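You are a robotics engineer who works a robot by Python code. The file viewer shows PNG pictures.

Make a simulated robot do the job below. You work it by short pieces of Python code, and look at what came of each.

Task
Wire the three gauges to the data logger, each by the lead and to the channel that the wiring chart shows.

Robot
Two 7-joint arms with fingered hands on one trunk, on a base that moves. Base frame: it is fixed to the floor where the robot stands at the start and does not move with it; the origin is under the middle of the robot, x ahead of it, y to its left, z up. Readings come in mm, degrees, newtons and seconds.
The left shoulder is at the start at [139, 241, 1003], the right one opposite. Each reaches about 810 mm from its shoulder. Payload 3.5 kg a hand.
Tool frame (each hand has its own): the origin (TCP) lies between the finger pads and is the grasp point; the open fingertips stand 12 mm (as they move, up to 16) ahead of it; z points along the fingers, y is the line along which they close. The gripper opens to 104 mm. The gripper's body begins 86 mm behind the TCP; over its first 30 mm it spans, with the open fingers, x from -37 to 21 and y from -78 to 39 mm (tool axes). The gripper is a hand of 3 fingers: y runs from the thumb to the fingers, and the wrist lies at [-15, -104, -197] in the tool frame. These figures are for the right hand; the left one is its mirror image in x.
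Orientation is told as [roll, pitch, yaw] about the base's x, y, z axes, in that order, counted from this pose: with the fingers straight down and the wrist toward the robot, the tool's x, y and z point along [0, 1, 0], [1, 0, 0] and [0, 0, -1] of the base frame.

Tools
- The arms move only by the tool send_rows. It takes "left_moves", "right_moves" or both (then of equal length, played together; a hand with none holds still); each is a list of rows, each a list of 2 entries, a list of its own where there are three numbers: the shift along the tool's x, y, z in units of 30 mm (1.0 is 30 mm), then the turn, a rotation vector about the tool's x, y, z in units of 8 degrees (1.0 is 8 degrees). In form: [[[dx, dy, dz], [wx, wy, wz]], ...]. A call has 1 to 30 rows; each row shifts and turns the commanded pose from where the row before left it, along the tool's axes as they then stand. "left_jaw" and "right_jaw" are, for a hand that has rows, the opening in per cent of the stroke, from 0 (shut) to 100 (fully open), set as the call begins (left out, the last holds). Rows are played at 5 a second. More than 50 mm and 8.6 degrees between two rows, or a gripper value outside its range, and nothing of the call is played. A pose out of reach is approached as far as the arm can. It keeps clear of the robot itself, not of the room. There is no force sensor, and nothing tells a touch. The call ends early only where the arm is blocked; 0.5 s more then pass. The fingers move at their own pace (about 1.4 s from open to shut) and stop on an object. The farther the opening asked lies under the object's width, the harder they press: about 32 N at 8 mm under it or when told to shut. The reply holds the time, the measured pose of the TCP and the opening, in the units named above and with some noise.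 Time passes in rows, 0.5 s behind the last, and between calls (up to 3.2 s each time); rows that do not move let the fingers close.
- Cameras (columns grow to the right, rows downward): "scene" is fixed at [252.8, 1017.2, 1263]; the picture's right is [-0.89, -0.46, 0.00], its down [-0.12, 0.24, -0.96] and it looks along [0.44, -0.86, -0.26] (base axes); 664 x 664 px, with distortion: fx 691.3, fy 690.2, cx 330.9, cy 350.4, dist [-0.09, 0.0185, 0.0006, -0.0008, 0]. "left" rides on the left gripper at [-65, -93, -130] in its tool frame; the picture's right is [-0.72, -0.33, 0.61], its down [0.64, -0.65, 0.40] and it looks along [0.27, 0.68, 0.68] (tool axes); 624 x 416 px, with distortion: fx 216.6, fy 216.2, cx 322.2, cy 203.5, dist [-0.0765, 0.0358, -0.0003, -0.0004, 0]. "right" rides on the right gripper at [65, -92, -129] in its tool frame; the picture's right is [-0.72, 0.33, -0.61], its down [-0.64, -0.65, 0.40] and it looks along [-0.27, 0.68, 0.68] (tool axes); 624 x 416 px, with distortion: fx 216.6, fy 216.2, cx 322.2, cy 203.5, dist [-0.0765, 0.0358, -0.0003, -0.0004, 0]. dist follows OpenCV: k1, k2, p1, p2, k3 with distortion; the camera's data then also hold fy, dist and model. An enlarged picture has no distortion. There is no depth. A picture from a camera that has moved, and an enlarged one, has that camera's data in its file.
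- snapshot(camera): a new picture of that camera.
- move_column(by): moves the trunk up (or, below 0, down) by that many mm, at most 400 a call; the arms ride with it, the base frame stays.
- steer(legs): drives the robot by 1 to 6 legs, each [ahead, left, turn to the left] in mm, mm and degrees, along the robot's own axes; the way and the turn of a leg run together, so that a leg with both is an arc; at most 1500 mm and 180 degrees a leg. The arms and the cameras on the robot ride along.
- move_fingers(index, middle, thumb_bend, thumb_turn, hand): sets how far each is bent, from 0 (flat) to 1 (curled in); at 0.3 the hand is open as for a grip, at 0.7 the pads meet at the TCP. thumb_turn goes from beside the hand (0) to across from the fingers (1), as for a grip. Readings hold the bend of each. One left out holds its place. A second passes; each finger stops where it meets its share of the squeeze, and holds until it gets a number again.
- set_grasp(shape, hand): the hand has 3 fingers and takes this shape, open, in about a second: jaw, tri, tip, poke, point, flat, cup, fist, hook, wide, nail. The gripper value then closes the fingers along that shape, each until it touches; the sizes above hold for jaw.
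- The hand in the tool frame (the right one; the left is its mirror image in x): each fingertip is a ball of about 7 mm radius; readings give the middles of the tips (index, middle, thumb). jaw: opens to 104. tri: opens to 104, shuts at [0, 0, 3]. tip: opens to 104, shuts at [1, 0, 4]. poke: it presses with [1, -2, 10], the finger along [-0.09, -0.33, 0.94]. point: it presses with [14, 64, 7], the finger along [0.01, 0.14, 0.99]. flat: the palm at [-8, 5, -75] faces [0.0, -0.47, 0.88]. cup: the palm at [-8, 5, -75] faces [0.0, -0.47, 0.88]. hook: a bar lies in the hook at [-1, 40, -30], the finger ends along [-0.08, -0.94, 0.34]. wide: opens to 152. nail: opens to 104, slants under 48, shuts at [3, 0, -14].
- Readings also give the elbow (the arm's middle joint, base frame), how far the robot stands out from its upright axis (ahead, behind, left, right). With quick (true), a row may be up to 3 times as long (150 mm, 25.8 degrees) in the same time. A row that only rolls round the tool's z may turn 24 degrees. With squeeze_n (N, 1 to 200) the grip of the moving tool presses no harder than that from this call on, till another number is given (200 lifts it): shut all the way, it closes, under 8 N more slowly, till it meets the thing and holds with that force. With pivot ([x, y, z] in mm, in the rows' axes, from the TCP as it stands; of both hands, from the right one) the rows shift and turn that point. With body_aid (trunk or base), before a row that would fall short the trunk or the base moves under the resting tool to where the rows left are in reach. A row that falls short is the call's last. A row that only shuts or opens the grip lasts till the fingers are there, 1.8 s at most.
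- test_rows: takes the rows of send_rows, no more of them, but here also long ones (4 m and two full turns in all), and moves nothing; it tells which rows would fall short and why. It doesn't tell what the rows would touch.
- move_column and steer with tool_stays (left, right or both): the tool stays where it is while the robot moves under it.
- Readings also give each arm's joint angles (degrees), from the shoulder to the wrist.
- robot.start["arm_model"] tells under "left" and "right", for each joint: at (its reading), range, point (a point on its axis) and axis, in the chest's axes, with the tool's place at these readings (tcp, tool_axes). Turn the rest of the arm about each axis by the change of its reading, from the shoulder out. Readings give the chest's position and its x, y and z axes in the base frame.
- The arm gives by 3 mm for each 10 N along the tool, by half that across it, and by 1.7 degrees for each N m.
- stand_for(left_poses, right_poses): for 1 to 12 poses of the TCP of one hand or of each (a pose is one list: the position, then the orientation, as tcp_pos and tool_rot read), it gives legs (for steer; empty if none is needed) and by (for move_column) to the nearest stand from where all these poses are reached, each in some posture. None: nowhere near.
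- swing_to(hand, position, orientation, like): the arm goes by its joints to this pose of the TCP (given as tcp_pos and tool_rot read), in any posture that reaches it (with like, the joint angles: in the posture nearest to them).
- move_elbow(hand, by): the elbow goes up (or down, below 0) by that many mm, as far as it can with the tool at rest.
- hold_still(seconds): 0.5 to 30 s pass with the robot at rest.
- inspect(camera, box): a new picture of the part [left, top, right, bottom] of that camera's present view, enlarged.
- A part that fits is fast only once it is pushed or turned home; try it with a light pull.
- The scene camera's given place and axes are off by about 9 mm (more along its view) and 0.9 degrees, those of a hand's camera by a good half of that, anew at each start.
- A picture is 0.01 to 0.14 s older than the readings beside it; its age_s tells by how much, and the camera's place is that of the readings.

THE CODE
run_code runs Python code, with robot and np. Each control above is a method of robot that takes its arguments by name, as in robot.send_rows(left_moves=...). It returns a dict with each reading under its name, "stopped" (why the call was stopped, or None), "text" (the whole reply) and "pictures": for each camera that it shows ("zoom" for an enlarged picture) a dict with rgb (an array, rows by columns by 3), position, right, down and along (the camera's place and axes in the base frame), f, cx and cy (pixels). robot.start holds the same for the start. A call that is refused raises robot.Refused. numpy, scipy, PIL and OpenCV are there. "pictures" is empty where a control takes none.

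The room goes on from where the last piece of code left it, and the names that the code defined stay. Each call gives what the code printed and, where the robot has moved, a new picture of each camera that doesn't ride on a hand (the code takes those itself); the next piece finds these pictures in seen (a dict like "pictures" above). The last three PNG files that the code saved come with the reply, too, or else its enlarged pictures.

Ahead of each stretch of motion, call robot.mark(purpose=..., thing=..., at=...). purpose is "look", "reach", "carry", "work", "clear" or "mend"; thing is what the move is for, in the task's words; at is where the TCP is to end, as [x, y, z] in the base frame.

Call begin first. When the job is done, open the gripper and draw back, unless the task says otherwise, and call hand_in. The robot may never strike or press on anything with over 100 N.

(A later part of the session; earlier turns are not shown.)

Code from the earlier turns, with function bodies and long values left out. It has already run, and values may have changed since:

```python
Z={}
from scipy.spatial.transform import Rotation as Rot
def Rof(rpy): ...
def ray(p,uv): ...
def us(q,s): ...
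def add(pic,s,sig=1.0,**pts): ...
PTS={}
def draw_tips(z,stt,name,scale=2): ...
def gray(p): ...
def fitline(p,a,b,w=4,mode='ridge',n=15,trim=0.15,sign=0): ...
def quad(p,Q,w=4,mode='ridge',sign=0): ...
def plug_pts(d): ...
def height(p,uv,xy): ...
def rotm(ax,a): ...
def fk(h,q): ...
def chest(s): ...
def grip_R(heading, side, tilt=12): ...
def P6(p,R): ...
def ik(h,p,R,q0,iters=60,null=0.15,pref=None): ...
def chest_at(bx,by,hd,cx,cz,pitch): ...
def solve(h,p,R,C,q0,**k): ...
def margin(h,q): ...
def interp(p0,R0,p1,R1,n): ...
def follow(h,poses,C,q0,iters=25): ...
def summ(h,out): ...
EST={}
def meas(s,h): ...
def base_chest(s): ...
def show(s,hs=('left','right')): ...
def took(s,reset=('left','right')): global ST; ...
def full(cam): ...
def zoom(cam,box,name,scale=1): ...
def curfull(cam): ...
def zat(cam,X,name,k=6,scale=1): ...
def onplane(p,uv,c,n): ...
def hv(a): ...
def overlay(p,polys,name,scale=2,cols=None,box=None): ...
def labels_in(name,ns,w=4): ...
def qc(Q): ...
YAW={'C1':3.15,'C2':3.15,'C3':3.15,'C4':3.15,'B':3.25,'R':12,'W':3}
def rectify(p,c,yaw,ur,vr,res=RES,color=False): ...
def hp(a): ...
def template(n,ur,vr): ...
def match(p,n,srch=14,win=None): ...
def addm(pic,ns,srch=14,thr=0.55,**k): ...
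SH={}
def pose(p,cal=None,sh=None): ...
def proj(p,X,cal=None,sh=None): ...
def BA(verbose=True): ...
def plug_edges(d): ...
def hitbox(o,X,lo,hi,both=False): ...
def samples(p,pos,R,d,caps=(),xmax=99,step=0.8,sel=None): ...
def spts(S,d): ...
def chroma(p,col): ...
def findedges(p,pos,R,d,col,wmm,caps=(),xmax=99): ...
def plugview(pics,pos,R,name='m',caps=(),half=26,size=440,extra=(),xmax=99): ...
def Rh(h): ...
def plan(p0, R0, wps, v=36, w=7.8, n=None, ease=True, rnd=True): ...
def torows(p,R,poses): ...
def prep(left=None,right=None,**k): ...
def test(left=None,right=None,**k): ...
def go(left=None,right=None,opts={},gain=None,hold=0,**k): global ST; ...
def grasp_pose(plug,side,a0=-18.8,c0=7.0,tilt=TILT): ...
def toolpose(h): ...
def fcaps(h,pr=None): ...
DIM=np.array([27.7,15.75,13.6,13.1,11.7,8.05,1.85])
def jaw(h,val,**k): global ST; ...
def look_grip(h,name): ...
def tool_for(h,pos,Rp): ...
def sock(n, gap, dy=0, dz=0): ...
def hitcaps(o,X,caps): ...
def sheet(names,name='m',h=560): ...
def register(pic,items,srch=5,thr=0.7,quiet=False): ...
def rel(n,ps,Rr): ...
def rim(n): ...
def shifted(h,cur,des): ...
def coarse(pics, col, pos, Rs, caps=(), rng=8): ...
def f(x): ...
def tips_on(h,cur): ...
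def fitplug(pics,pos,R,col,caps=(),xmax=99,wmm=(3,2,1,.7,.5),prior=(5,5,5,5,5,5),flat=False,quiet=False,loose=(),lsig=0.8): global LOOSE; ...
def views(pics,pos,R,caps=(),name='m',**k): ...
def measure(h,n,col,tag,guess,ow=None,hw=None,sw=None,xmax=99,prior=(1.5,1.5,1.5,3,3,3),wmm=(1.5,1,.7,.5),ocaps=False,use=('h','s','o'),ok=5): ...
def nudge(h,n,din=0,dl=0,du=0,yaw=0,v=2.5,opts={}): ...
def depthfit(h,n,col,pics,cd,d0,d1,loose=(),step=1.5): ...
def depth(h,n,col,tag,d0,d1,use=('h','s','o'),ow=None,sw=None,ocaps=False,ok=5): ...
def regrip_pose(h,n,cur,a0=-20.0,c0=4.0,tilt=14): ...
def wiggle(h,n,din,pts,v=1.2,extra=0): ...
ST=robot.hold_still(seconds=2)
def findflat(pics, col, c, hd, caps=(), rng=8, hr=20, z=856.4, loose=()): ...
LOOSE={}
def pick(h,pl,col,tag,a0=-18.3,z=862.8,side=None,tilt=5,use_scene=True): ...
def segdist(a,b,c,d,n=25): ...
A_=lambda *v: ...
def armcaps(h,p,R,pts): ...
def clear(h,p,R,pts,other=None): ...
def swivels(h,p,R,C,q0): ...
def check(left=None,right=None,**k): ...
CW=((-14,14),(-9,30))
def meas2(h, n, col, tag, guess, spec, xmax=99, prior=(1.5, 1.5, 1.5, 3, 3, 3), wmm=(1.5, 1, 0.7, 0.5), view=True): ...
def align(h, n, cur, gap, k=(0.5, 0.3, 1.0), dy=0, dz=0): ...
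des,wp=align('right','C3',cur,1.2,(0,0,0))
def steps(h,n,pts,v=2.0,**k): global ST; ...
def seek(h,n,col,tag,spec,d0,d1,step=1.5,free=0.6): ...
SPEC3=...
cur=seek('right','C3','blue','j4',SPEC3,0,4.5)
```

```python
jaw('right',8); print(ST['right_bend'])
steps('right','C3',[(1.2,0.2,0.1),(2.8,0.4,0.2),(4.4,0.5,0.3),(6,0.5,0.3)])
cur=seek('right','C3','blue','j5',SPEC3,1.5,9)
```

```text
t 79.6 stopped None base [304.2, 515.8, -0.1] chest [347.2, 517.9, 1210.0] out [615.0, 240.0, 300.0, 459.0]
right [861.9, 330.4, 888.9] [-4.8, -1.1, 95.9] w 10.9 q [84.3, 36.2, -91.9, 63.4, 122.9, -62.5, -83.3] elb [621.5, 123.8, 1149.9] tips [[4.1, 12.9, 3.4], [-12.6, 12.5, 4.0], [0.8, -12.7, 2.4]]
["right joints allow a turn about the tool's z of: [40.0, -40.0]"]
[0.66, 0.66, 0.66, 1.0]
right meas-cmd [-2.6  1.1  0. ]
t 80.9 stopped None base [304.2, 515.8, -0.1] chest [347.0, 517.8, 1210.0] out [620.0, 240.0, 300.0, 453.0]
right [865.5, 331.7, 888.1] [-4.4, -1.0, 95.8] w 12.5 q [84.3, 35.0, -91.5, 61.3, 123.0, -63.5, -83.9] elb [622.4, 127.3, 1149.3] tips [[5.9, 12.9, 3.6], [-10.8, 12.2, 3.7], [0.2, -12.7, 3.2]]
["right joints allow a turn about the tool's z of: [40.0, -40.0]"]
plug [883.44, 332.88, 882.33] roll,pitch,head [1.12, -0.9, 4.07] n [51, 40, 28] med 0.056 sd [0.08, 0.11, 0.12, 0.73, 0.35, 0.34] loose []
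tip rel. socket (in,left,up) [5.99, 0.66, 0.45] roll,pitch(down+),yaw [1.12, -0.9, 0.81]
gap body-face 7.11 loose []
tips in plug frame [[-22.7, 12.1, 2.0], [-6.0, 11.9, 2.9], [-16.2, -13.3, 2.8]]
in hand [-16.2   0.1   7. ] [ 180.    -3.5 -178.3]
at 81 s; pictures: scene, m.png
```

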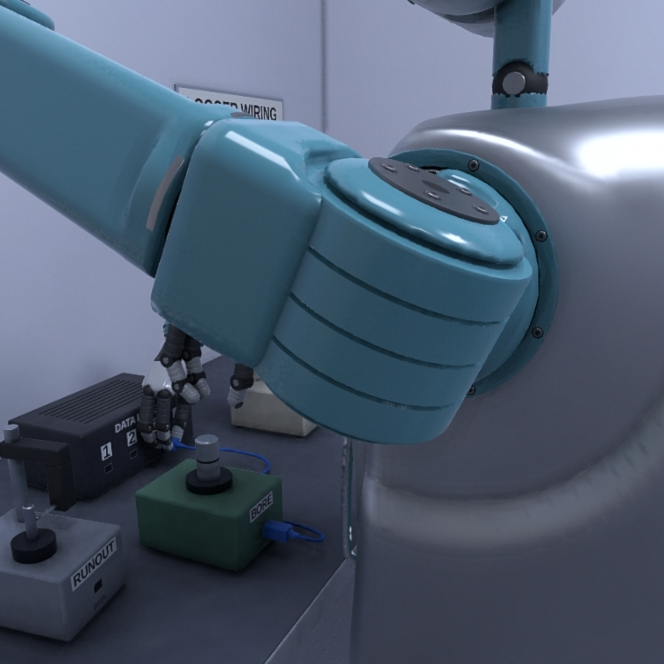

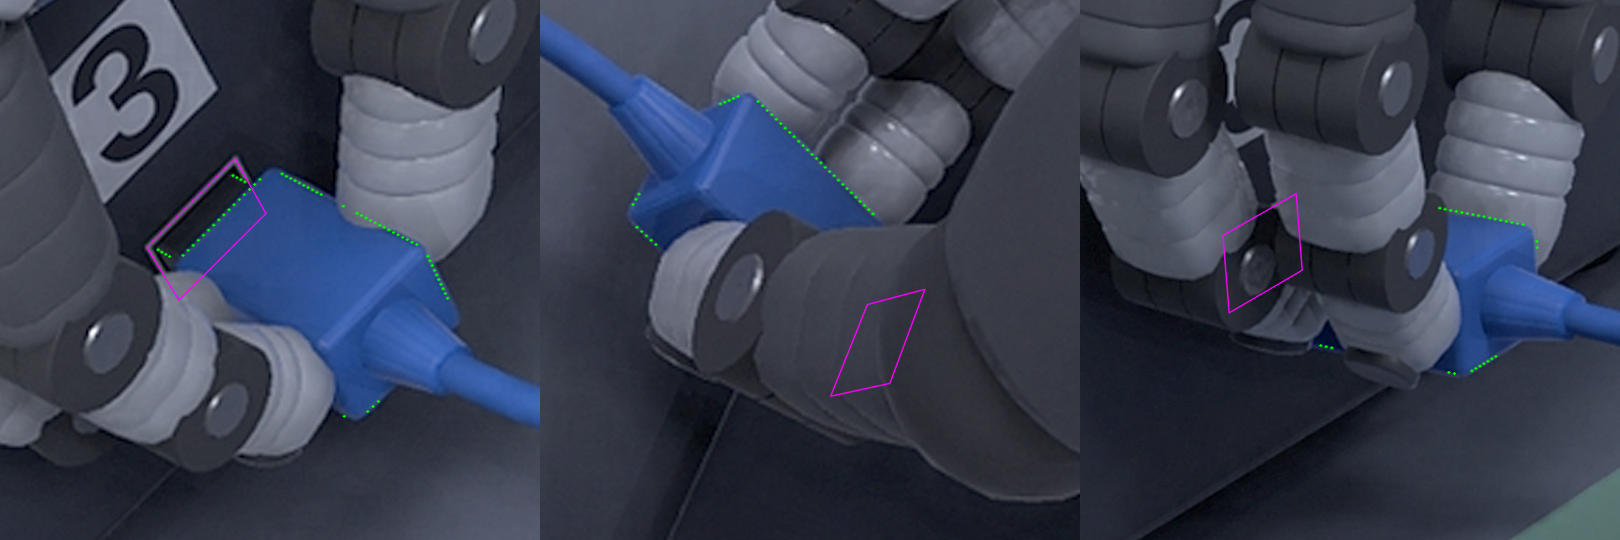

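```python
p,R=toolpose('right'); print(EST['right'][0]-p)
gp,gR=regrip_pose('right','C3',cur,a0=-20.5,c0=3.7,tilt=13); gp=gp+gR[:,1]*0.5
bias=np.array([0.2,-0.3,-0.5]); gp=gp+bias
p0,R0=EST['right']
ok=check(right=[(gp,gR)],v=4,w=4)
if ok:
    steps('right','C3',[(-2.6,0,0)])
    jaw('right',25)
    go(right=[(gp,gR)],v=4,w=4,gain=0)
    cur=seek('right','C3','blue','j6',SPEC3,4.5,7.5)
    C=chest(ST); print(clear('right',*meas(ST,'right'),C[0]+fk('right',ST['right_joint angles'])[2]@C[1].T))
```

```text
[ 1.3 -0.4  0. ]
{'right': (22, 'fore', 'Wspindle', 1), 'both': (149, 'cam', 'upper', 0)}
right err 0.0 marg 44 elbz 1137 j4min 65 [ 80.  42. -86.  76. 111. -53. -77.] elbow [ 598.3   95.5 1137.1]
rows 4 every row is in reach
right 
right meas-cmd [1.1 0.1 0. ]
t 81.6 stopped None base [304.3, 515.8, -0.1] chest [347.4, 517.8, 1210.0] out [618.0, 240.0, 300.0, 455.0]
right [866.6, 330.6, 888.1] [-4.8, -0.9, 95.9] w 11.0 q [84.2, 35.5, -91.5, 62.0, 122.8, -63.1, -83.7] elb [623.7, 124.4, 1146.3] tips [[5.9, 12.9, 3.6], [-11.1, 13.5, 3.9], [0.3, -13.6, 3.2]]
["right joints allow a turn about the tool's z of: [40.0, -40.0]"]
t 82.9 stopped None base [304.2, 515.8, -0.1] chest [347.3, 517.9, 1210.0] out [618.0, 240.0, 300.0, 455.0]
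right [866.4, 330.8, 888.0] [-4.8, -1.0, 95.9] w 25.2 q [84.2, 35.5, -91.5, 62.1, 122.9, -63.1, -83.7] elb [623.7, 124.4, 1146.3] tips [[5.9, 20.2, 3.8], [-11.3, 20.0, 4.3], [0.2, -21.7, 2.6]]
["right joints allow a turn about the tool's z of: [40.0, -40.0]"]
right meas-cmd [-0.5  1.2 -0.6] [-0.2  0.  -0.1]
t 84.0 stopped None base [304.2, 515.8, -0.1] chest [347.4, 517.8, 1209.7] out [593.0, 240.0, 300.0, 488.0]
right [862.6, 333.1, 884.9] [-13.0, -0.2, 93.4] w 25.2 q [84.6, 42.2, -94.2, 75.9, 117.5, -49.6, -79.2] elb [604.7, 96.5, 1150.2] tips [[5.9, 20.2, 3.8], [-11.3, 20.0, 4.3], [0.2, -21.5, 3.1]]
["right joints allow a turn about the tool's z of: [30.0, -120.0]"]
plug [883.36, 331.42, 882.56] roll,pitch,head [0.0, -1.98, 10.12] n [104, 42, 35] med 0.091 sd [0.08, 0.06, 0.11, 0.65, 0.41, 0.26] loose []
tip rel. socket (in,left,up) [5.73, 0.58, 0.93] roll,pitch(down+),yaw [0.0, -1.98, 6.86]
gap body-face 7.37 loose []
tips in plug frame [[-22.6, 24.9, -1.5], [-5.7, 22.7, 1.3], [-22.0, -17.1, 0.3]]
in hand [-19.2  -1.9   7.2] [-178.7  -11.   173.2]
(24, 'fore', 'Wspindle')
at 84 s; pictures: scene, m.png
```

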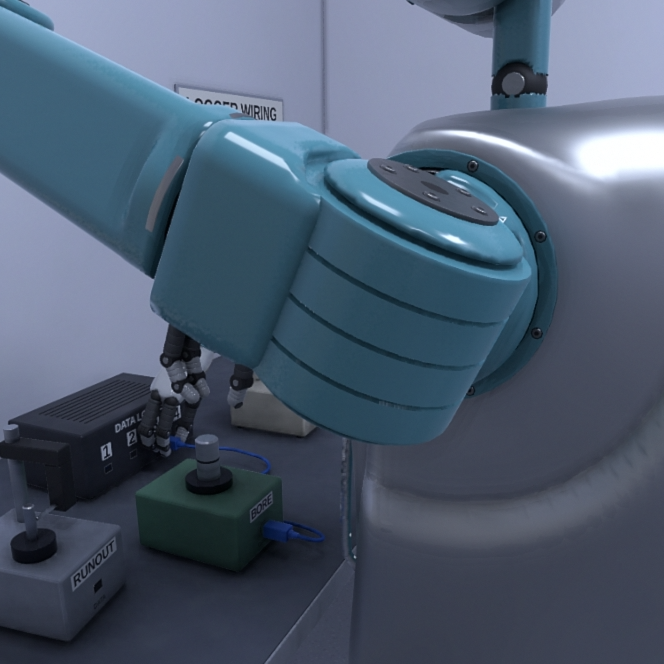

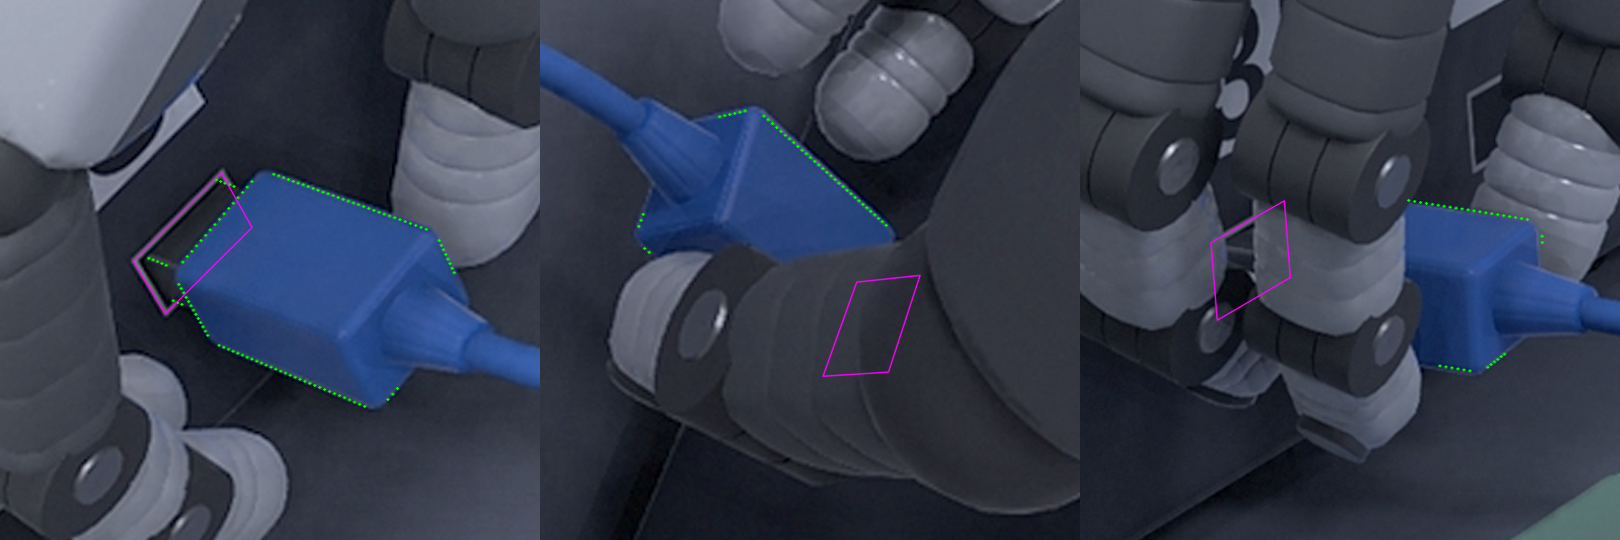

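```python
jaw('right',7); print(ST['right_bend'])
steps('right','C3',[(1.5,0,0.1),(3.5,0,0.2),(5.5,0,0.3),(7.5,0,0.4),(9,0,0.5),(10,0,0.5)])
cur=seek('right','C3','blue','j7',SPEC3,6,13)
```

```text
t 85.3 stopped None base [304.2, 515.8, -0.1] chest [347.5, 517.7, 1209.7] out [593.0, 240.0, 300.0, 488.0]
right [862.7, 332.8, 885.2] [-13.0, -0.2, 93.3] w 11.7 q [84.6, 42.2, -94.1, 75.9, 117.5, -49.7, -79.1] elb [604.7, 96.5, 1150.2] tips [[7.9, 11.0, 2.5], [-12.2, 11.6, 3.6], [0.1, -12.8, 2.0]]
["right joints allow a turn about the tool's z of: [30.0, -120.0]"]
[0.68, 0.67, 0.64, 1.0]
right meas-cmd [-4.5  0.3 -0.7]
t 86.8 stopped None base [304.1, 515.8, -0.1] chest [346.1, 517.7, 1211.0] out [598.0, 240.0, 300.0, 481.0]
right [868.6, 332.8, 885.3] [-12.5, 0.2, 93.7] w 12.8 q [84.5, 40.7, -93.7, 73.5, 117.7, -51.2, -79.9] elb [607.0, 100.1, 1152.5] tips [[4.9, 10.9, 3.6], [-11.6, 10.5, 3.8], [2.7, -11.8, 1.7]]
["right joints allow a turn about the tool's z of: [30.0, -110.0]"]
plug [885.07, 333.76, 882.61] roll,pitch,head [-0.69, 0.18, -2.44] n [59, 35, 26] med 0.045 sd [0.1, 0.11, 0.13, 0.59, 0.37, 0.31] loose []
tip rel. socket (in,left,up) [7.61, -0.05, 0.49] roll,pitch(down+),yaw [-0.69, 0.18, -5.7]
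gap body-face 5.49 loose []
tips in plug frame [[-20.4, 8.7, -1.5], [-4.4, 10.0, 1.9], [-16.3, -13.7, 0.6]]
in hand [-14.4   0.1   6.3] [ 178.2  -12.6 -173.7]
at 87 s; pictures: scene, m.png
```

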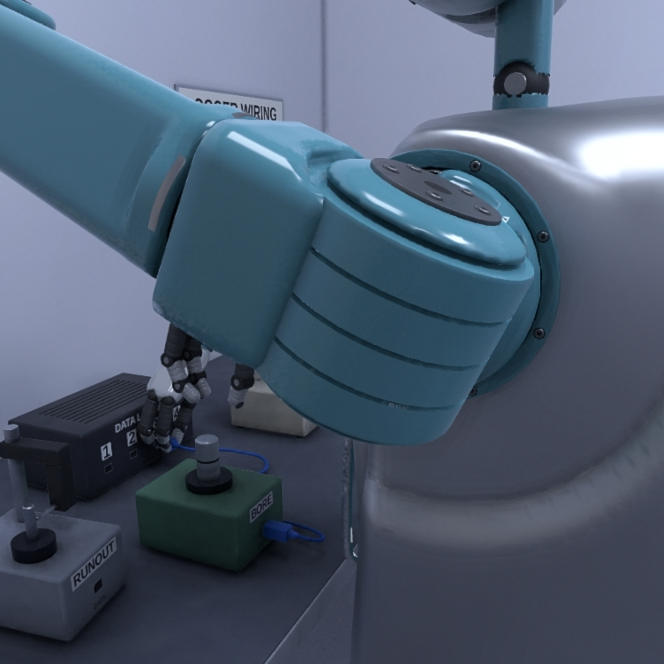

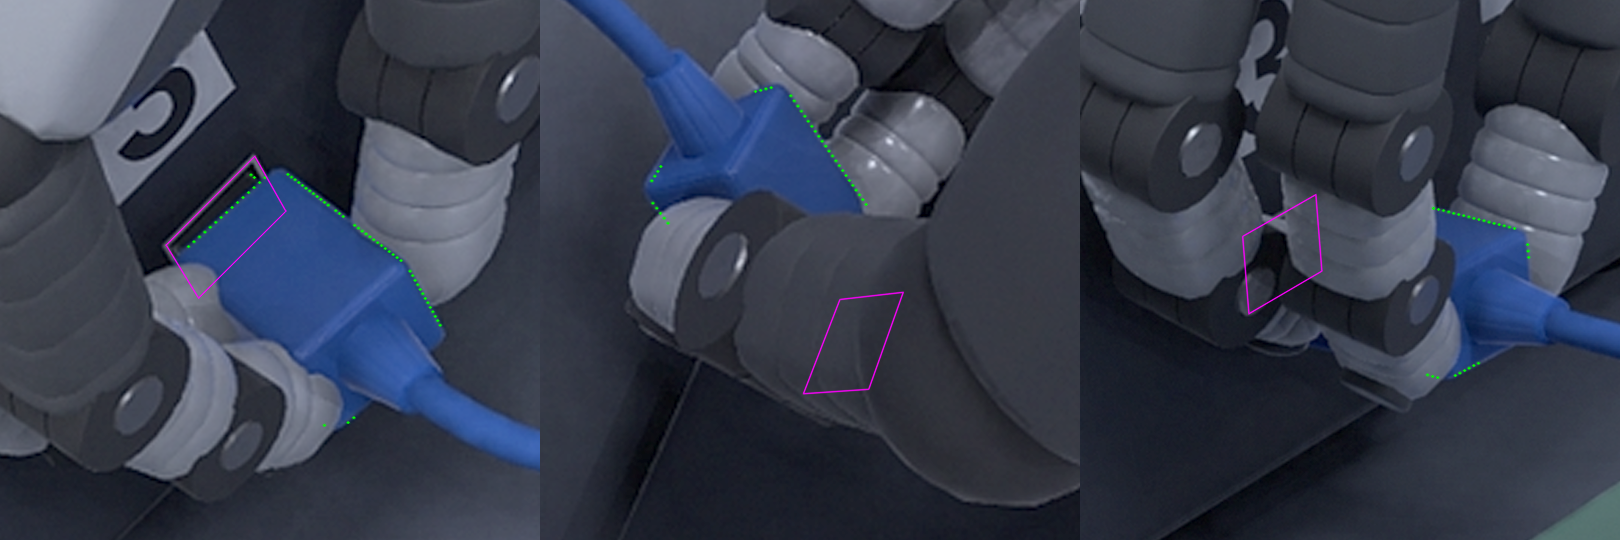

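```python
steps('right','C3',[(0.2,-1,0),(0.4,-2,0),(0.6,-2.8,0),(0.6,-2.8,0)])
cur=seek('right','C3','blue','j8',SPEC3,6,13)
```

```text
right meas-cmd [-5.9  1.8 -0.1]
t 87.7 stopped None base [304.2, 515.9, -0.1] chest [346.1, 518.0, 1211.0] out [599.0, 240.0, 300.0, 481.0]
right [868.0, 331.5, 885.9] [-12.4, 0.1, 93.8] w 12.9 q [84.4, 40.7, -93.4, 73.1, 118.0, -51.6, -80.4] elb [607.1, 99.4, 1148.8] tips [[4.9, 10.9, 3.6], [-10.5, 11.0, 3.4], [2.7, -11.8, 1.7]]
["right joints allow a turn about the tool's z of: [30.0, -110.0]"]
plug [885.58, 333.68, 883.1] roll,pitch,head [0.12, 1.22, -0.42] n [61, 37, 23] med 0.054 sd [0.11, 0.1, 0.13, 0.63, 0.38, 0.3] loose []
tip rel. socket (in,left,up) [8.14, 0.31, 0.73] roll,pitch(down+),yaw [0.12, 1.22, -3.68]
gap body-face 4.96 loose []
tips in plug frame [[-20.6, 7.6, -2.0], [-5.7, 8.8, 1.8], [-17.2, -14.9, 0.5]]
in hand [-15.    1.8   6.4] [ 179.3  -13.6 -175.7]
at 88 s; pictures: scene, m.png
```

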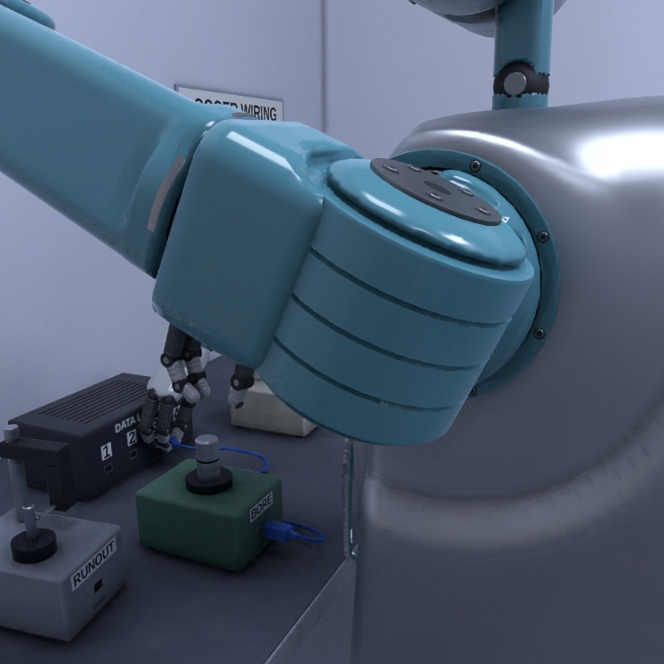

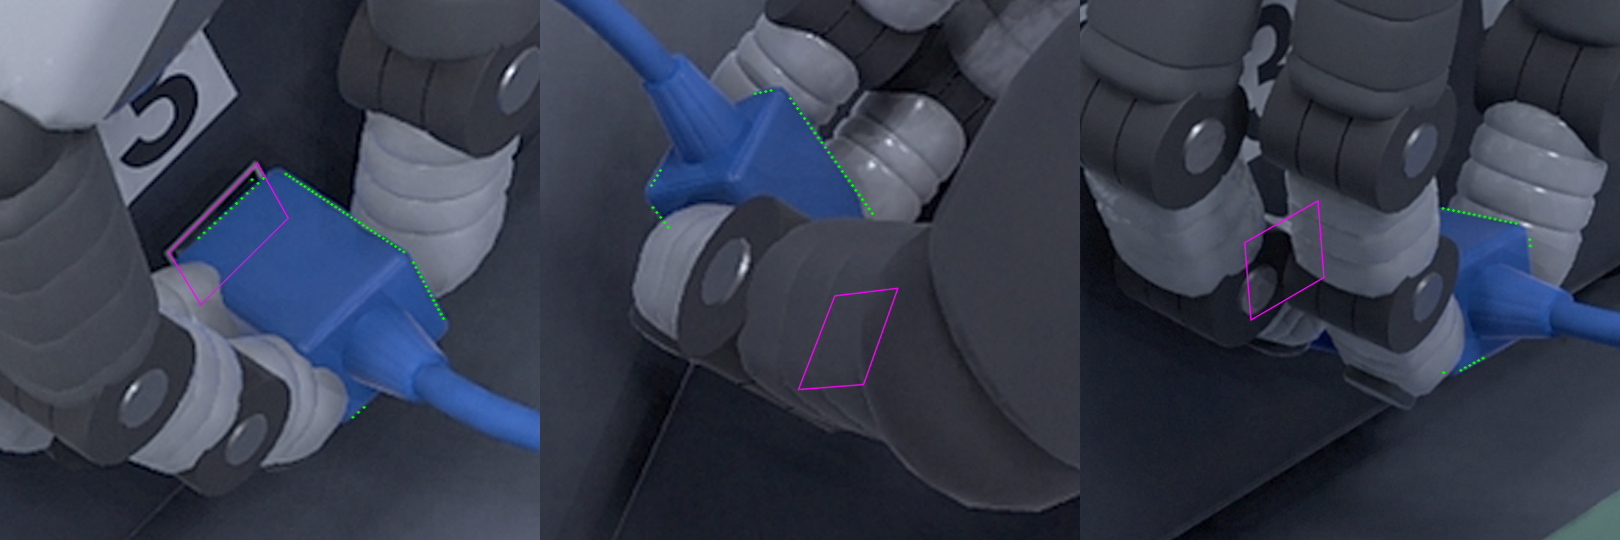

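```python
steps('right','C3',[(1,-0.3,-0.3),(2,-0.6,-0.5),(3,-0.8,-0.6),(3,-0.8,-0.6)])
cur=seek('right','C3','blue','j9',SPEC3,7,13)
```

```text
right meas-cmd [-6.   1.4 -0.8]
t 88.6 stopped None base [304.2, 515.8, -0.1] chest [346.1, 517.9, 1211.0] out [602.0, 240.0, 300.0, 478.0]
right [870.9, 330.5, 884.6] [-12.5, 0.1, 93.8] w 12.8 q [84.2, 40.2, -93.1, 71.6, 118.3, -52.1, -81.3] elb [604.7, 106.9, 1148.2] tips [[4.9, 10.9, 3.6], [-11.3, 11.9, 3.1], [0.8, -12.0, 1.6]]
["right joints allow a turn about the tool's z of: [30.0, -100.0]"]
plug [890.42, 332.9, 882.24] roll,pitch,head [-2.53, 0.27, 4.35] n [59, 37, 22] med 0.047 sd [0.08, 0.1, 0.12, 0.65, 0.36, 0.31] loose []
tip rel. socket (in,left,up) [12.96, 0.35, 0.1] roll,pitch(down+),yaw [-2.53, 0.27, 1.1]
gap body-face 0.14 loose []
tips in plug frame [[-21.1, 9.2, -1.7], [-5.4, 9.9, 2.4], [-17.8, -13.8, 0.2]]
in hand [-16.3   1.9   6.3] [177.7 -12.8 179.4]
at 89 s; pictures: scene, m.png
```

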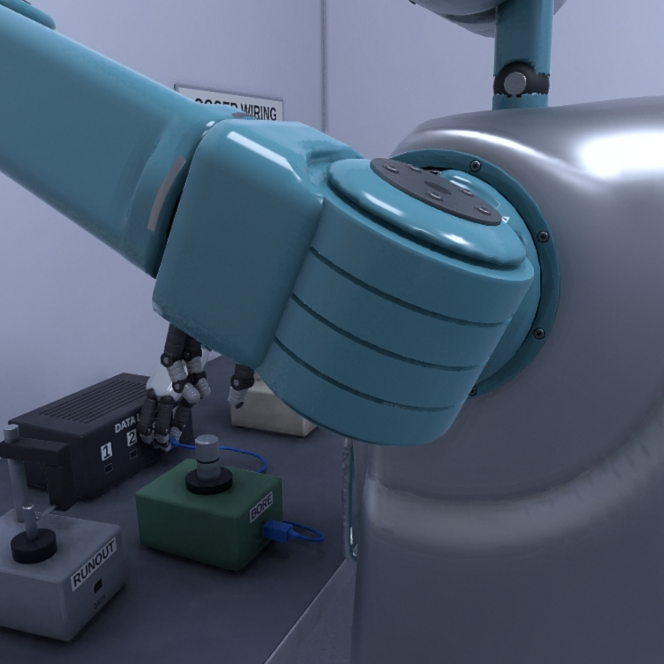

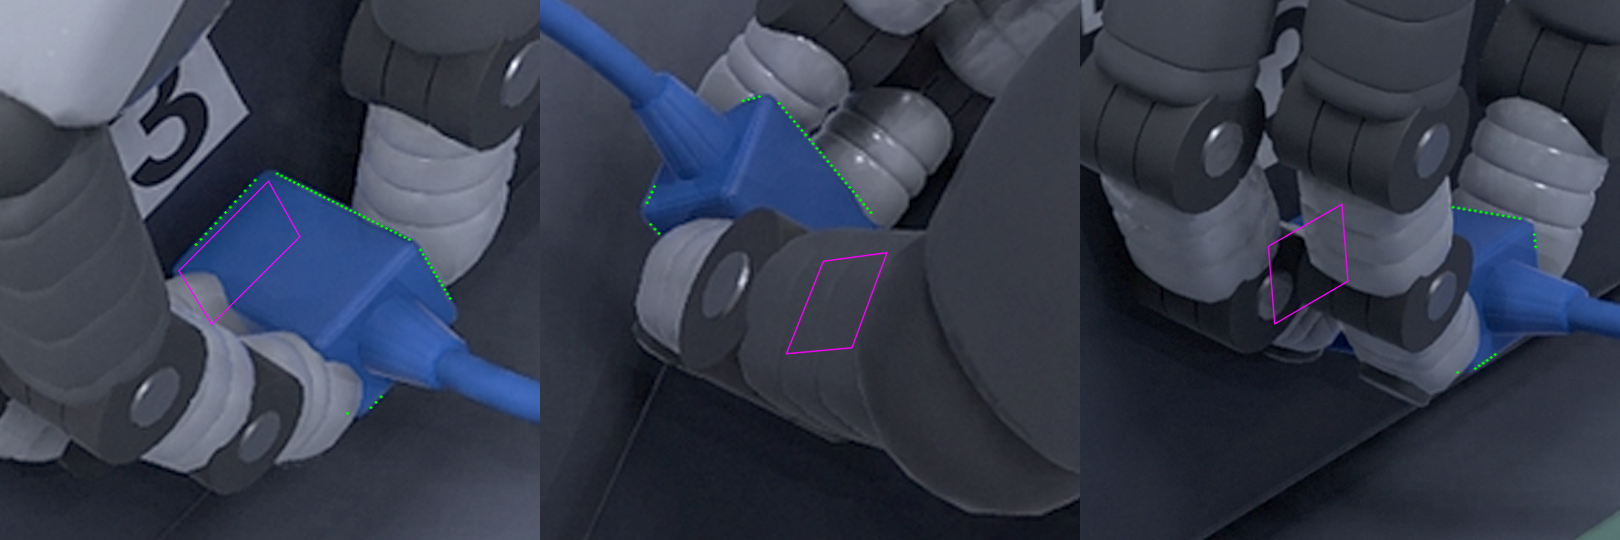

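```python
robot.mark(purpose='work',thing='blue lead, light pull on the plug in channel 3',at=[float(v) for v in EST['right'][0]-8*hv(YAW['C3'])])
steps('right','C3',[(-2.5,1,0.2),(-5,2,0.3),(-7,2.4,0.3),(-8.3,2.4,0.3)])
cur=seek('right','C3','blue','j10',SPEC3,8.5,13)
```

```text
right meas-cmd [ 1.7 -1.8 -1.2]
t 89.8 stopped None base [304.3, 515.8, -0.1] chest [348.4, 516.7, 1209.0] out [598.0, 240.0, 300.0, 484.0]
right [870.2, 329.2, 884.5] [-13.2, 0.2, 93.2] w 12.8 q [84.3, 41.4, -93.3, 74.2, 117.0, -50.5, -79.6] elb [606.0, 99.4, 1150.1] tips [[4.9, 10.9, 3.6], [-11.3, 11.9, 3.1], [-1.7, -11.9, 2.1]]
["right joints allow a turn about the tool's z of: [30.0, -110.0]"]
plug [890.2, 332.79, 882.45] roll,pitch,head [-1.19, 0.98, 4.43] n [53, 34, 12] med 0.061 sd [0.11, 0.12, 0.15, 0.77, 0.44, 0.35] loose []
tip rel. socket (in,left,up) [12.74, 0.27, 0.15] roll,pitch(down+),yaw [-1.19, 0.98, 1.17]
gap body-face 0.36 loose []
tips in plug frame [[-24.5, 10.0, -2.0], [-8.9, 10.6, 2.5], [-18.9, -13.0, 0.7]]
in hand [-19.5   1.5   7.6] [179.3 -14.2 178.7]
at 90 s; pictures: scene, m.png
```

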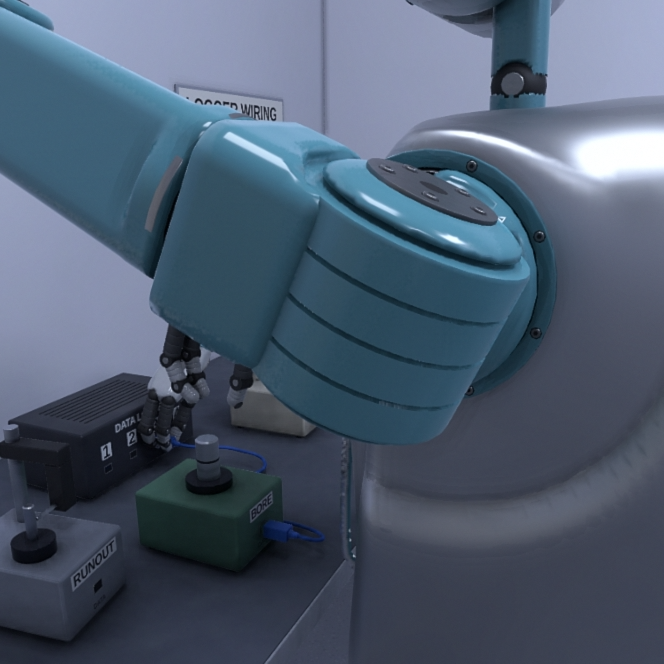

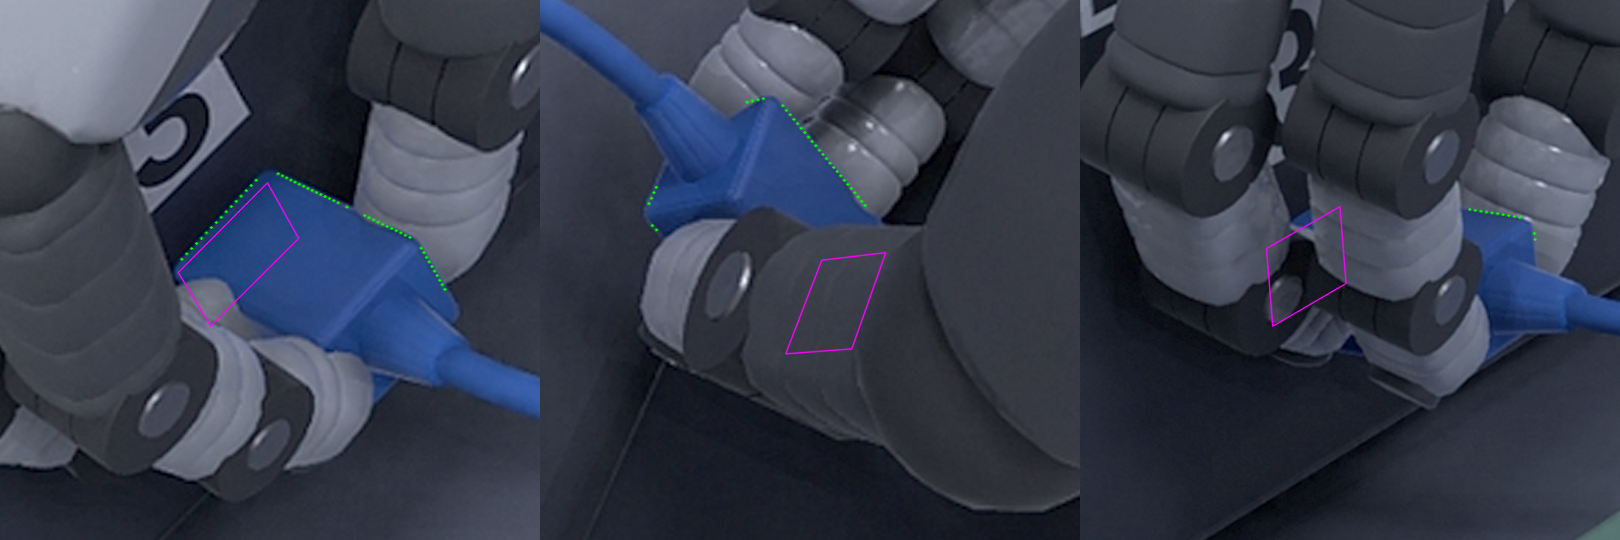

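```python
robot.mark(purpose='clear',thing='blue lead, plug in channel 3',at=[800,335,960])
jaw('right',27)
EST['right']=(toolpose('right')[0],EST['right'][1])
p0,R0=EST['right']
bp=(PTS['B']-4.6*hv(YAW['B']),Rh(YAW['B']))
gp,gR=regrip_pose('right','B',bp,a0=-21,c0=3.7,tilt=13); gp=gp+gR[:,1]*0.3
WR=[(p0+[-8,0,28],R0,18),([790,335,965],gR),([660,365,970],gR),([600,440,955],gR),(gp+[-4,0,28],gR,22)]
WL=[([700,540,1075],Rof([0,0,-3])),([735,680,1085],Rof([0,0,-10])),([715,720,1085],Rof([0,0,-15]))]
ok=check(left=WL,right=WR)
print(robot.test_rows(right_moves=torows(p0,R0,[(w[0],w[1]) for w in [(np.array(w[0],float),w[1]) for w in WR]]+[(gp,gR),(gp+[-10,0,0],gR)]))['text'])
```

```text
t 91.2 stopped None base [304.2, 515.8, -0.1] chest [347.9, 517.0, 1209.1] out [597.0, 240.0, 300.0, 484.0]
right [867.6, 331.7, 885.9] [-13.1, 0.2, 93.3] w 30.4 q [84.3, 41.4, -93.3, 74.4, 117.1, -50.7, -79.5] elb [602.2, 102.2, 1151.2] tips [[6.3, 21.3, 4.0], [-10.6, 19.8, 2.7], [-0.6, -21.8, 1.8]]
["right joints allow a turn about the tool's z of: [30.0, -110.0]"]
{'left': (61, 'fing', 'Bpost', 0), 'right': (27, 'fore', 'Wspindle', 0), 'both': (154, 'fing', 'palm', 3)}
left err 0.0 marg 6 elbz 1259 j4min 124 [118.  65. -95. 138.  75. -74.  62.] elbow [ 511.1 1019.3 1259.4]
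right err 14.8 marg 0 elbz 1114 j4min 76 [ 73.  46. -92. 142.  51. -55.   2.] elbow [ 576.2   77.4 1114.3]
rows 15 right hand would fall short: row 12 (row 12: joint 4 at its end (1 is at the shoulder); short by 13.0 mm and 0.0 degrees; another posture of the arm reaches the last pose; with body_aid the robot looks for a place from which the rows are in reach)
left 
right hand would fall short: row 4 (row 4: joint 4 at its end (1 is at the shoulder); short by 25.0 mm and 0.0 degrees; another posture of the arm reaches the last pose; with body_aid the robot looks for a place from which the rows are in reach)
right fingertips at the last pose, as now bent (base frame): [[586.0, 484.0, 880.0], [603.0, 484.0, 885.0], [595.0, 441.0, 883.0]]
at 91 s; pictures: scene
```

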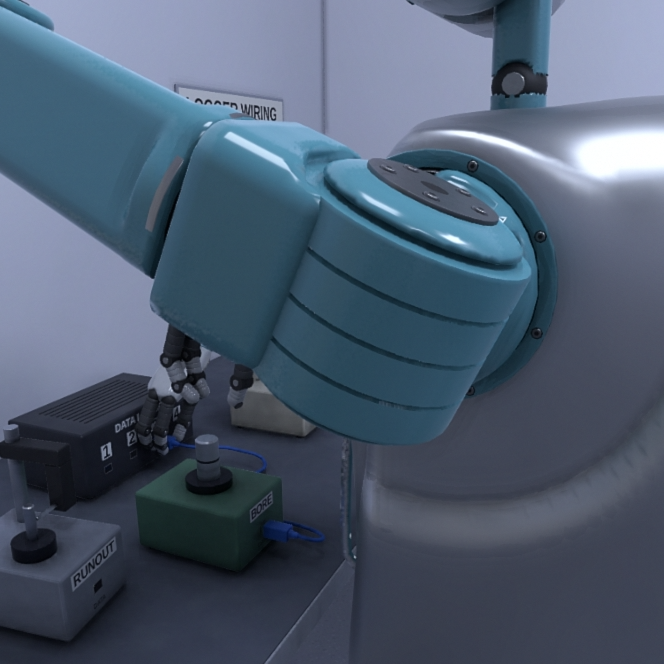

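```python
WR=[(p0+[-8,0,28],R0,18),([810,345,960],gR),([765,375,965],gR)]
WL=[([700,540,1075],Rof([0,0,-3])),([735,680,1075],Rof([0,0,-12]))]
ok=check(left=WL,right=WR)
if ok:
    go(left=WL,right=WR)
    robot.mark(purpose='mend',thing='blue lead, plug in the BORE gauge not yet home',at=[float(v) for v in gp])
    r=took(robot.steer(legs=[[-140,0,0]])); show(r)
    WR=[([598,430,950],gR),(gp+[-4,0,26],gR,22)]
    ok=check(right=WR)
    if ok: go(right=WR)
```

```text
{'left': (63, 'fing', 'Rframe', 4), 'right': (26, 'fore', 'Wspindle', 0), 'both': (173, 'cam', 'upper', 0)}
left err 0.0 marg 9 elbz 1281 j4min 125 [ 121.   54. -101.  134.   70.  -73.   73.] elbow [ 554.7  984.2 1281.4]
right err 0.0 marg 33 elbz 1151 j4min 76 [ 88.  54. -87. 111.  99. -51. -46.] elbow [ 566.9   50.7 1175. ]
rows 8 every row is in reach
left 
left meas-cmd [ 0.4  1.5 -0.6] [-0.  -0.3 -0.1]
right meas-cmd [ 0.1  0.4 -0.5] [ 0.2 -0.1 -0.1]
t 93.3 stopped None base [304.2, 515.8, -0.1] chest [347.2, 518.7, 1208.7] out [498.0, 240.0, 533.0, 533.0]
left [735.4, 681.5, 1074.4] [-0.3, 0.0, -11.9] w 30.4 q [127.3, 52.9, -108.3, 134.1, 71.5, -69.0, 74.6] elb [546.2, 982.6, 1299.2] tips [[-6.0, 21.6, 3.6], [10.6, 23.0, 3.6], [0.8, -23.0, 2.6]]
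right [765.1, 375.4, 964.5] [-13.1, 0.2, 93.3] w 30.5 q [99.0, 53.1, -100.9, 110.8, 104.3, -44.8, -48.2] elb [569.4, 51.2, 1205.4] tips [[6.3, 21.3, 4.0], [-10.6, 19.8, 2.7], [-0.6, -21.8, 1.8]]
["left joints allow a turn about the tool's z of: [220.0, -140.0]", "right joints allow a turn about the tool's z of: [170.0, -160.0]"]
t 94.9 stopped None base [163.0, 513.6, 0.1] chest [207.6, 518.8, 1209.0] out [498.0, 240.0, 532.0, 533.0]
left [597.6, 681.1, 1074.8] [-0.3, 0.2, -11.8] w 30.4 q [127.4, 52.8, -108.3, 134.1, 71.5, -69.1, 74.8] elb [411.3, 982.5, 1302.0] tips [[-6.0, 21.6, 3.6], [10.6, 23.0, 3.6], [0.8, -23.0, 2.6]]
right [627.0, 375.3, 965.6] [-13.1, 0.2, 93.4] w 30.5 q [99.0, 53.1, -100.9, 110.7, 104.5, -44.9, -48.4] elb [433.8, 53.9, 1206.0] tips [[6.3, 21.3, 4.0], [-10.6, 19.8, 2.7], [-0.6, -21.8, 1.8]]
{'right': (59, 'fing', 'Bpost', 0), 'both': (174, 'fing', 'palm', 5)}
right err 0.0 marg 29 elbz 1165 j4min 112 [ 89.  41. -99. 113.  81. -40. -26.] elbow [ 471.7  103.7 1165. ]
rows 6 every row is in reach
right 
right meas-cmd [-0.8 -0.5  0.4] [ 0.2 -0.1 -0.1]
t 96.5 stopped None base [162.5, 513.6, 0.1] chest [208.8, 518.0, 1209.5] out [495.0, 240.0, 532.0, 479.0]
right [598.0, 462.7, 912.1] [-13.1, 0.2, 93.4] w 30.5 q [94.2, 39.6, -106.0, 112.9, 82.6, -35.8, -24.1] elb [477.2, 105.6, 1185.9] tips [[6.3, 21.3, 4.0], [-10.6, 19.8, 2.7], [-0.6, -21.8, 1.8]]
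["right joints allow a turn about the tool's z of: [110.0, -180.0]"]
at 96 s; pictures: scene
```

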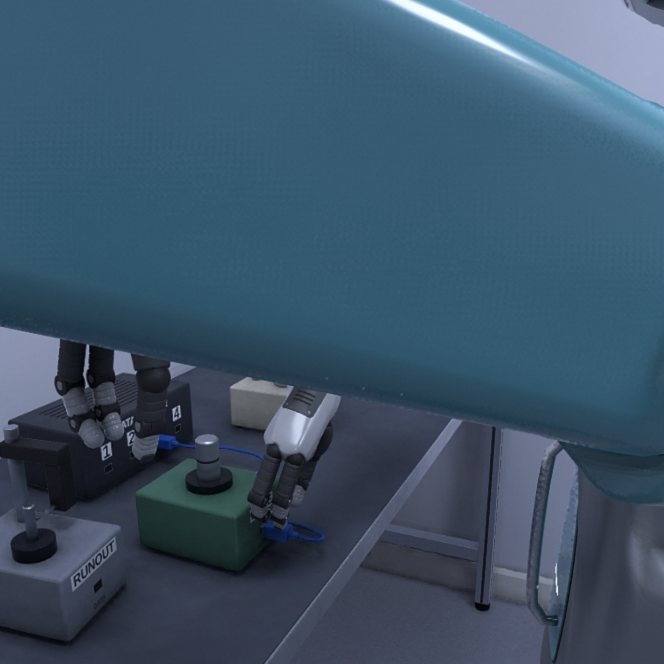

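```python
SPECB=[('right',3.5,(5,-5,0),[('B',((12,28),(14,34)))]),('scene',6,(5,0,5),[('B',((-30,-8),(12,34)))]),('left',5,(5,0,5),[('B',((-30,-8),(12,34)))])]
cur=seek('right','B','blue','k1',SPECB,7.5,9)
print(SH.get(('right',ST['time'])),toolpose('right')[0],EST['right'][0])
```

```text
plug [623.3, 464.58, 881.77] roll,pitch,head [0.86, -1.3, 5.3] n [63, 71, 4] med 0.028 sd [0.71, 0.47, 0.5, 1.01, 0.28, 0.31] loose [-0.31, 0.1, -0.36, 0.41, -0.19, 0.32, -0.03, 0.46, -0.23]
tip rel. socket (in,left,up) [8.06, 0.99, 0.04] roll,pitch(down+),yaw [0.86, -1.3, 2.01]
gap body-face 5.04 loose ['k1_right', 'k1_scene', 'k1_left']
tips in plug frame [[-28.8, 22.3, 25.3], [-12.6, 20.4, 30.0], [-23.9, -20.9, 29.7]]
in hand [-17.3   0.4  35.2] [-178.5  -11.8  178.1]
None [598.5 462.8 912.1] [598.3 462.9 912. ]
at 96 s; pictures: m.png
```

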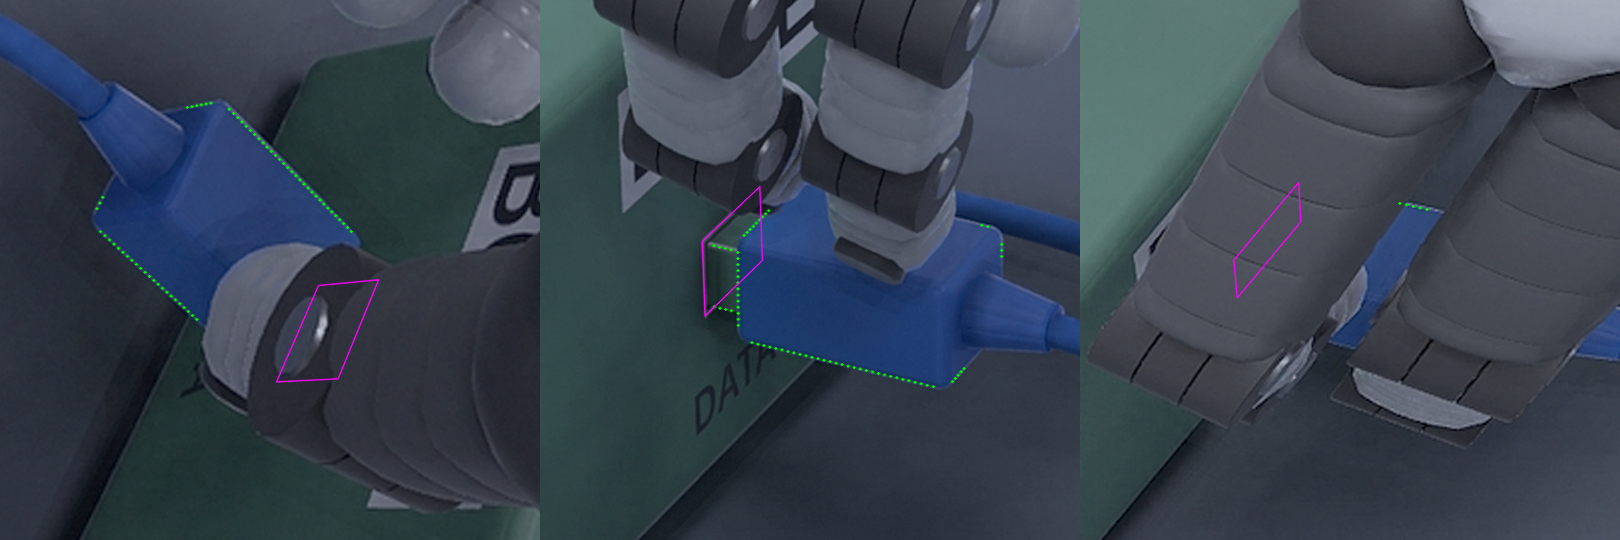

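```python
gp,gR=regrip_pose('right','B',(PTS['B']-4.8*hv(YAW['B']),None),a0=-20.8,c0=3.4,tilt=13); gp=gp+gR[:,1]*0.3
EST['right']=(toolpose('right')[0],EST['right'][1])
go(right=[(gp,gR)],v=10,gain=0)
jaw('right',7); print(ST['right_bend'])
robot.mark(purpose='mend',thing='blue lead, press the plug home in the BORE gauge',at=[float(v) for v in gp+5*hv(YAW['B'])])
steps('right','B',[(1.5,-0.4,0),(3.5,-1.1,0),(5.5,-1.8,0),(7.5,-2.5,0),(9,-3,0),(10.5,-3.2,0),(10.5,-3.2,0)])
SPECB=[('right',3.5,(5,-5,0),None),('scene',6,(5,0,5),[('B',((-30,-18),(12,34)))]),('left',5,(5,0,5),None)]
cur=seek('right','B','blue','k2',SPECB,8,13,step=1.25)
```

```text
right meas-cmd [ 0.1  0.8 -1. ] [-0.3  0.2 -0.1]
t 97.8 stopped None base [162.5, 513.6, 0.1] chest [208.9, 518.1, 1209.5] out [495.0, 240.0, 532.0, 474.0]
right [602.9, 464.0, 884.4] [-12.8, -0.3, 93.5] w 30.5 q [90.6, 38.5, -106.7, 109.5, 81.8, -33.3, -26.8] elb [479.6, 114.1, 1171.3] tips [[6.3, 21.3, 4.0], [-10.6, 19.8, 2.7], [-0.6, -21.8, 1.8]]
["right joints allow a turn about the tool's z of: [120.0, -180.0]"]
t 98.9 stopped None base [161.7, 517.6, 0.3] chest [208.6, 518.0, 1209.5] out [495.0, 240.0, 532.0, 474.0]
right [602.6, 463.9, 884.1] [-12.9, -0.2, 93.5] w 14.2 q [90.6, 38.5, -106.7, 109.5, 81.7, -33.4, -26.6] elb [479.6, 114.1, 1171.3] tips [[5.8, 12.2, 3.2], [-11.2, 12.0, 4.0], [0.2, -12.0, 1.8]]
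["right joints allow a turn about the tool's z of: [120.0, -180.0]"]
[0.68, 0.67, 0.64, 1.0]
right meas-cmd [-6.3  4.  -1. ]
t 100.6 stopped None base [161.7, 517.6, 0.3] chest [207.4, 518.2, 1208.5] out [494.0, 240.0, 533.0, 471.0]
right [607.1, 464.6, 884.4] [-12.4, -0.3, 94.0] w 14.1 q [91.7, 37.7, -107.6, 107.7, 85.8, -32.9, -30.1] elb [485.0, 115.5, 1170.6] tips [[0.8, 11.6, 3.5], [-11.2, 12.0, 4.0], [0.1, -12.1, 2.9]]
["right joints allow a turn about the tool's z of: [120.0, -170.0]"]
plug [627.6, 464.76, 882.32] roll,pitch,head [-0.0, -0.4, 0.54] n [37, 16, 1] med 0.021 sd [0.68, 0.48, 0.5, 1.17, 0.8, 0.79] loose [-0.28, 0.35, 0.03, 0.3, 0.07, 0.12, 0.0, -0.15, 0.08]
tip rel. socket (in,left,up) [12.37, -0.16, 0.38] roll,pitch(down+),yaw [-0.0, -0.4, -2.75]
gap body-face 0.73 loose ['k2_right', 'k2_scene', 'k2_left']
tips in plug frame [[-18.7, 9.9, -0.7], [-6.9, 11.0, 1.4], [-16.7, -13.7, -0.1]]
in hand [-17.1   0.6   6.6] [ 178.9  -12.  -176.5]
at 101 s; pictures: scene, m.png
```

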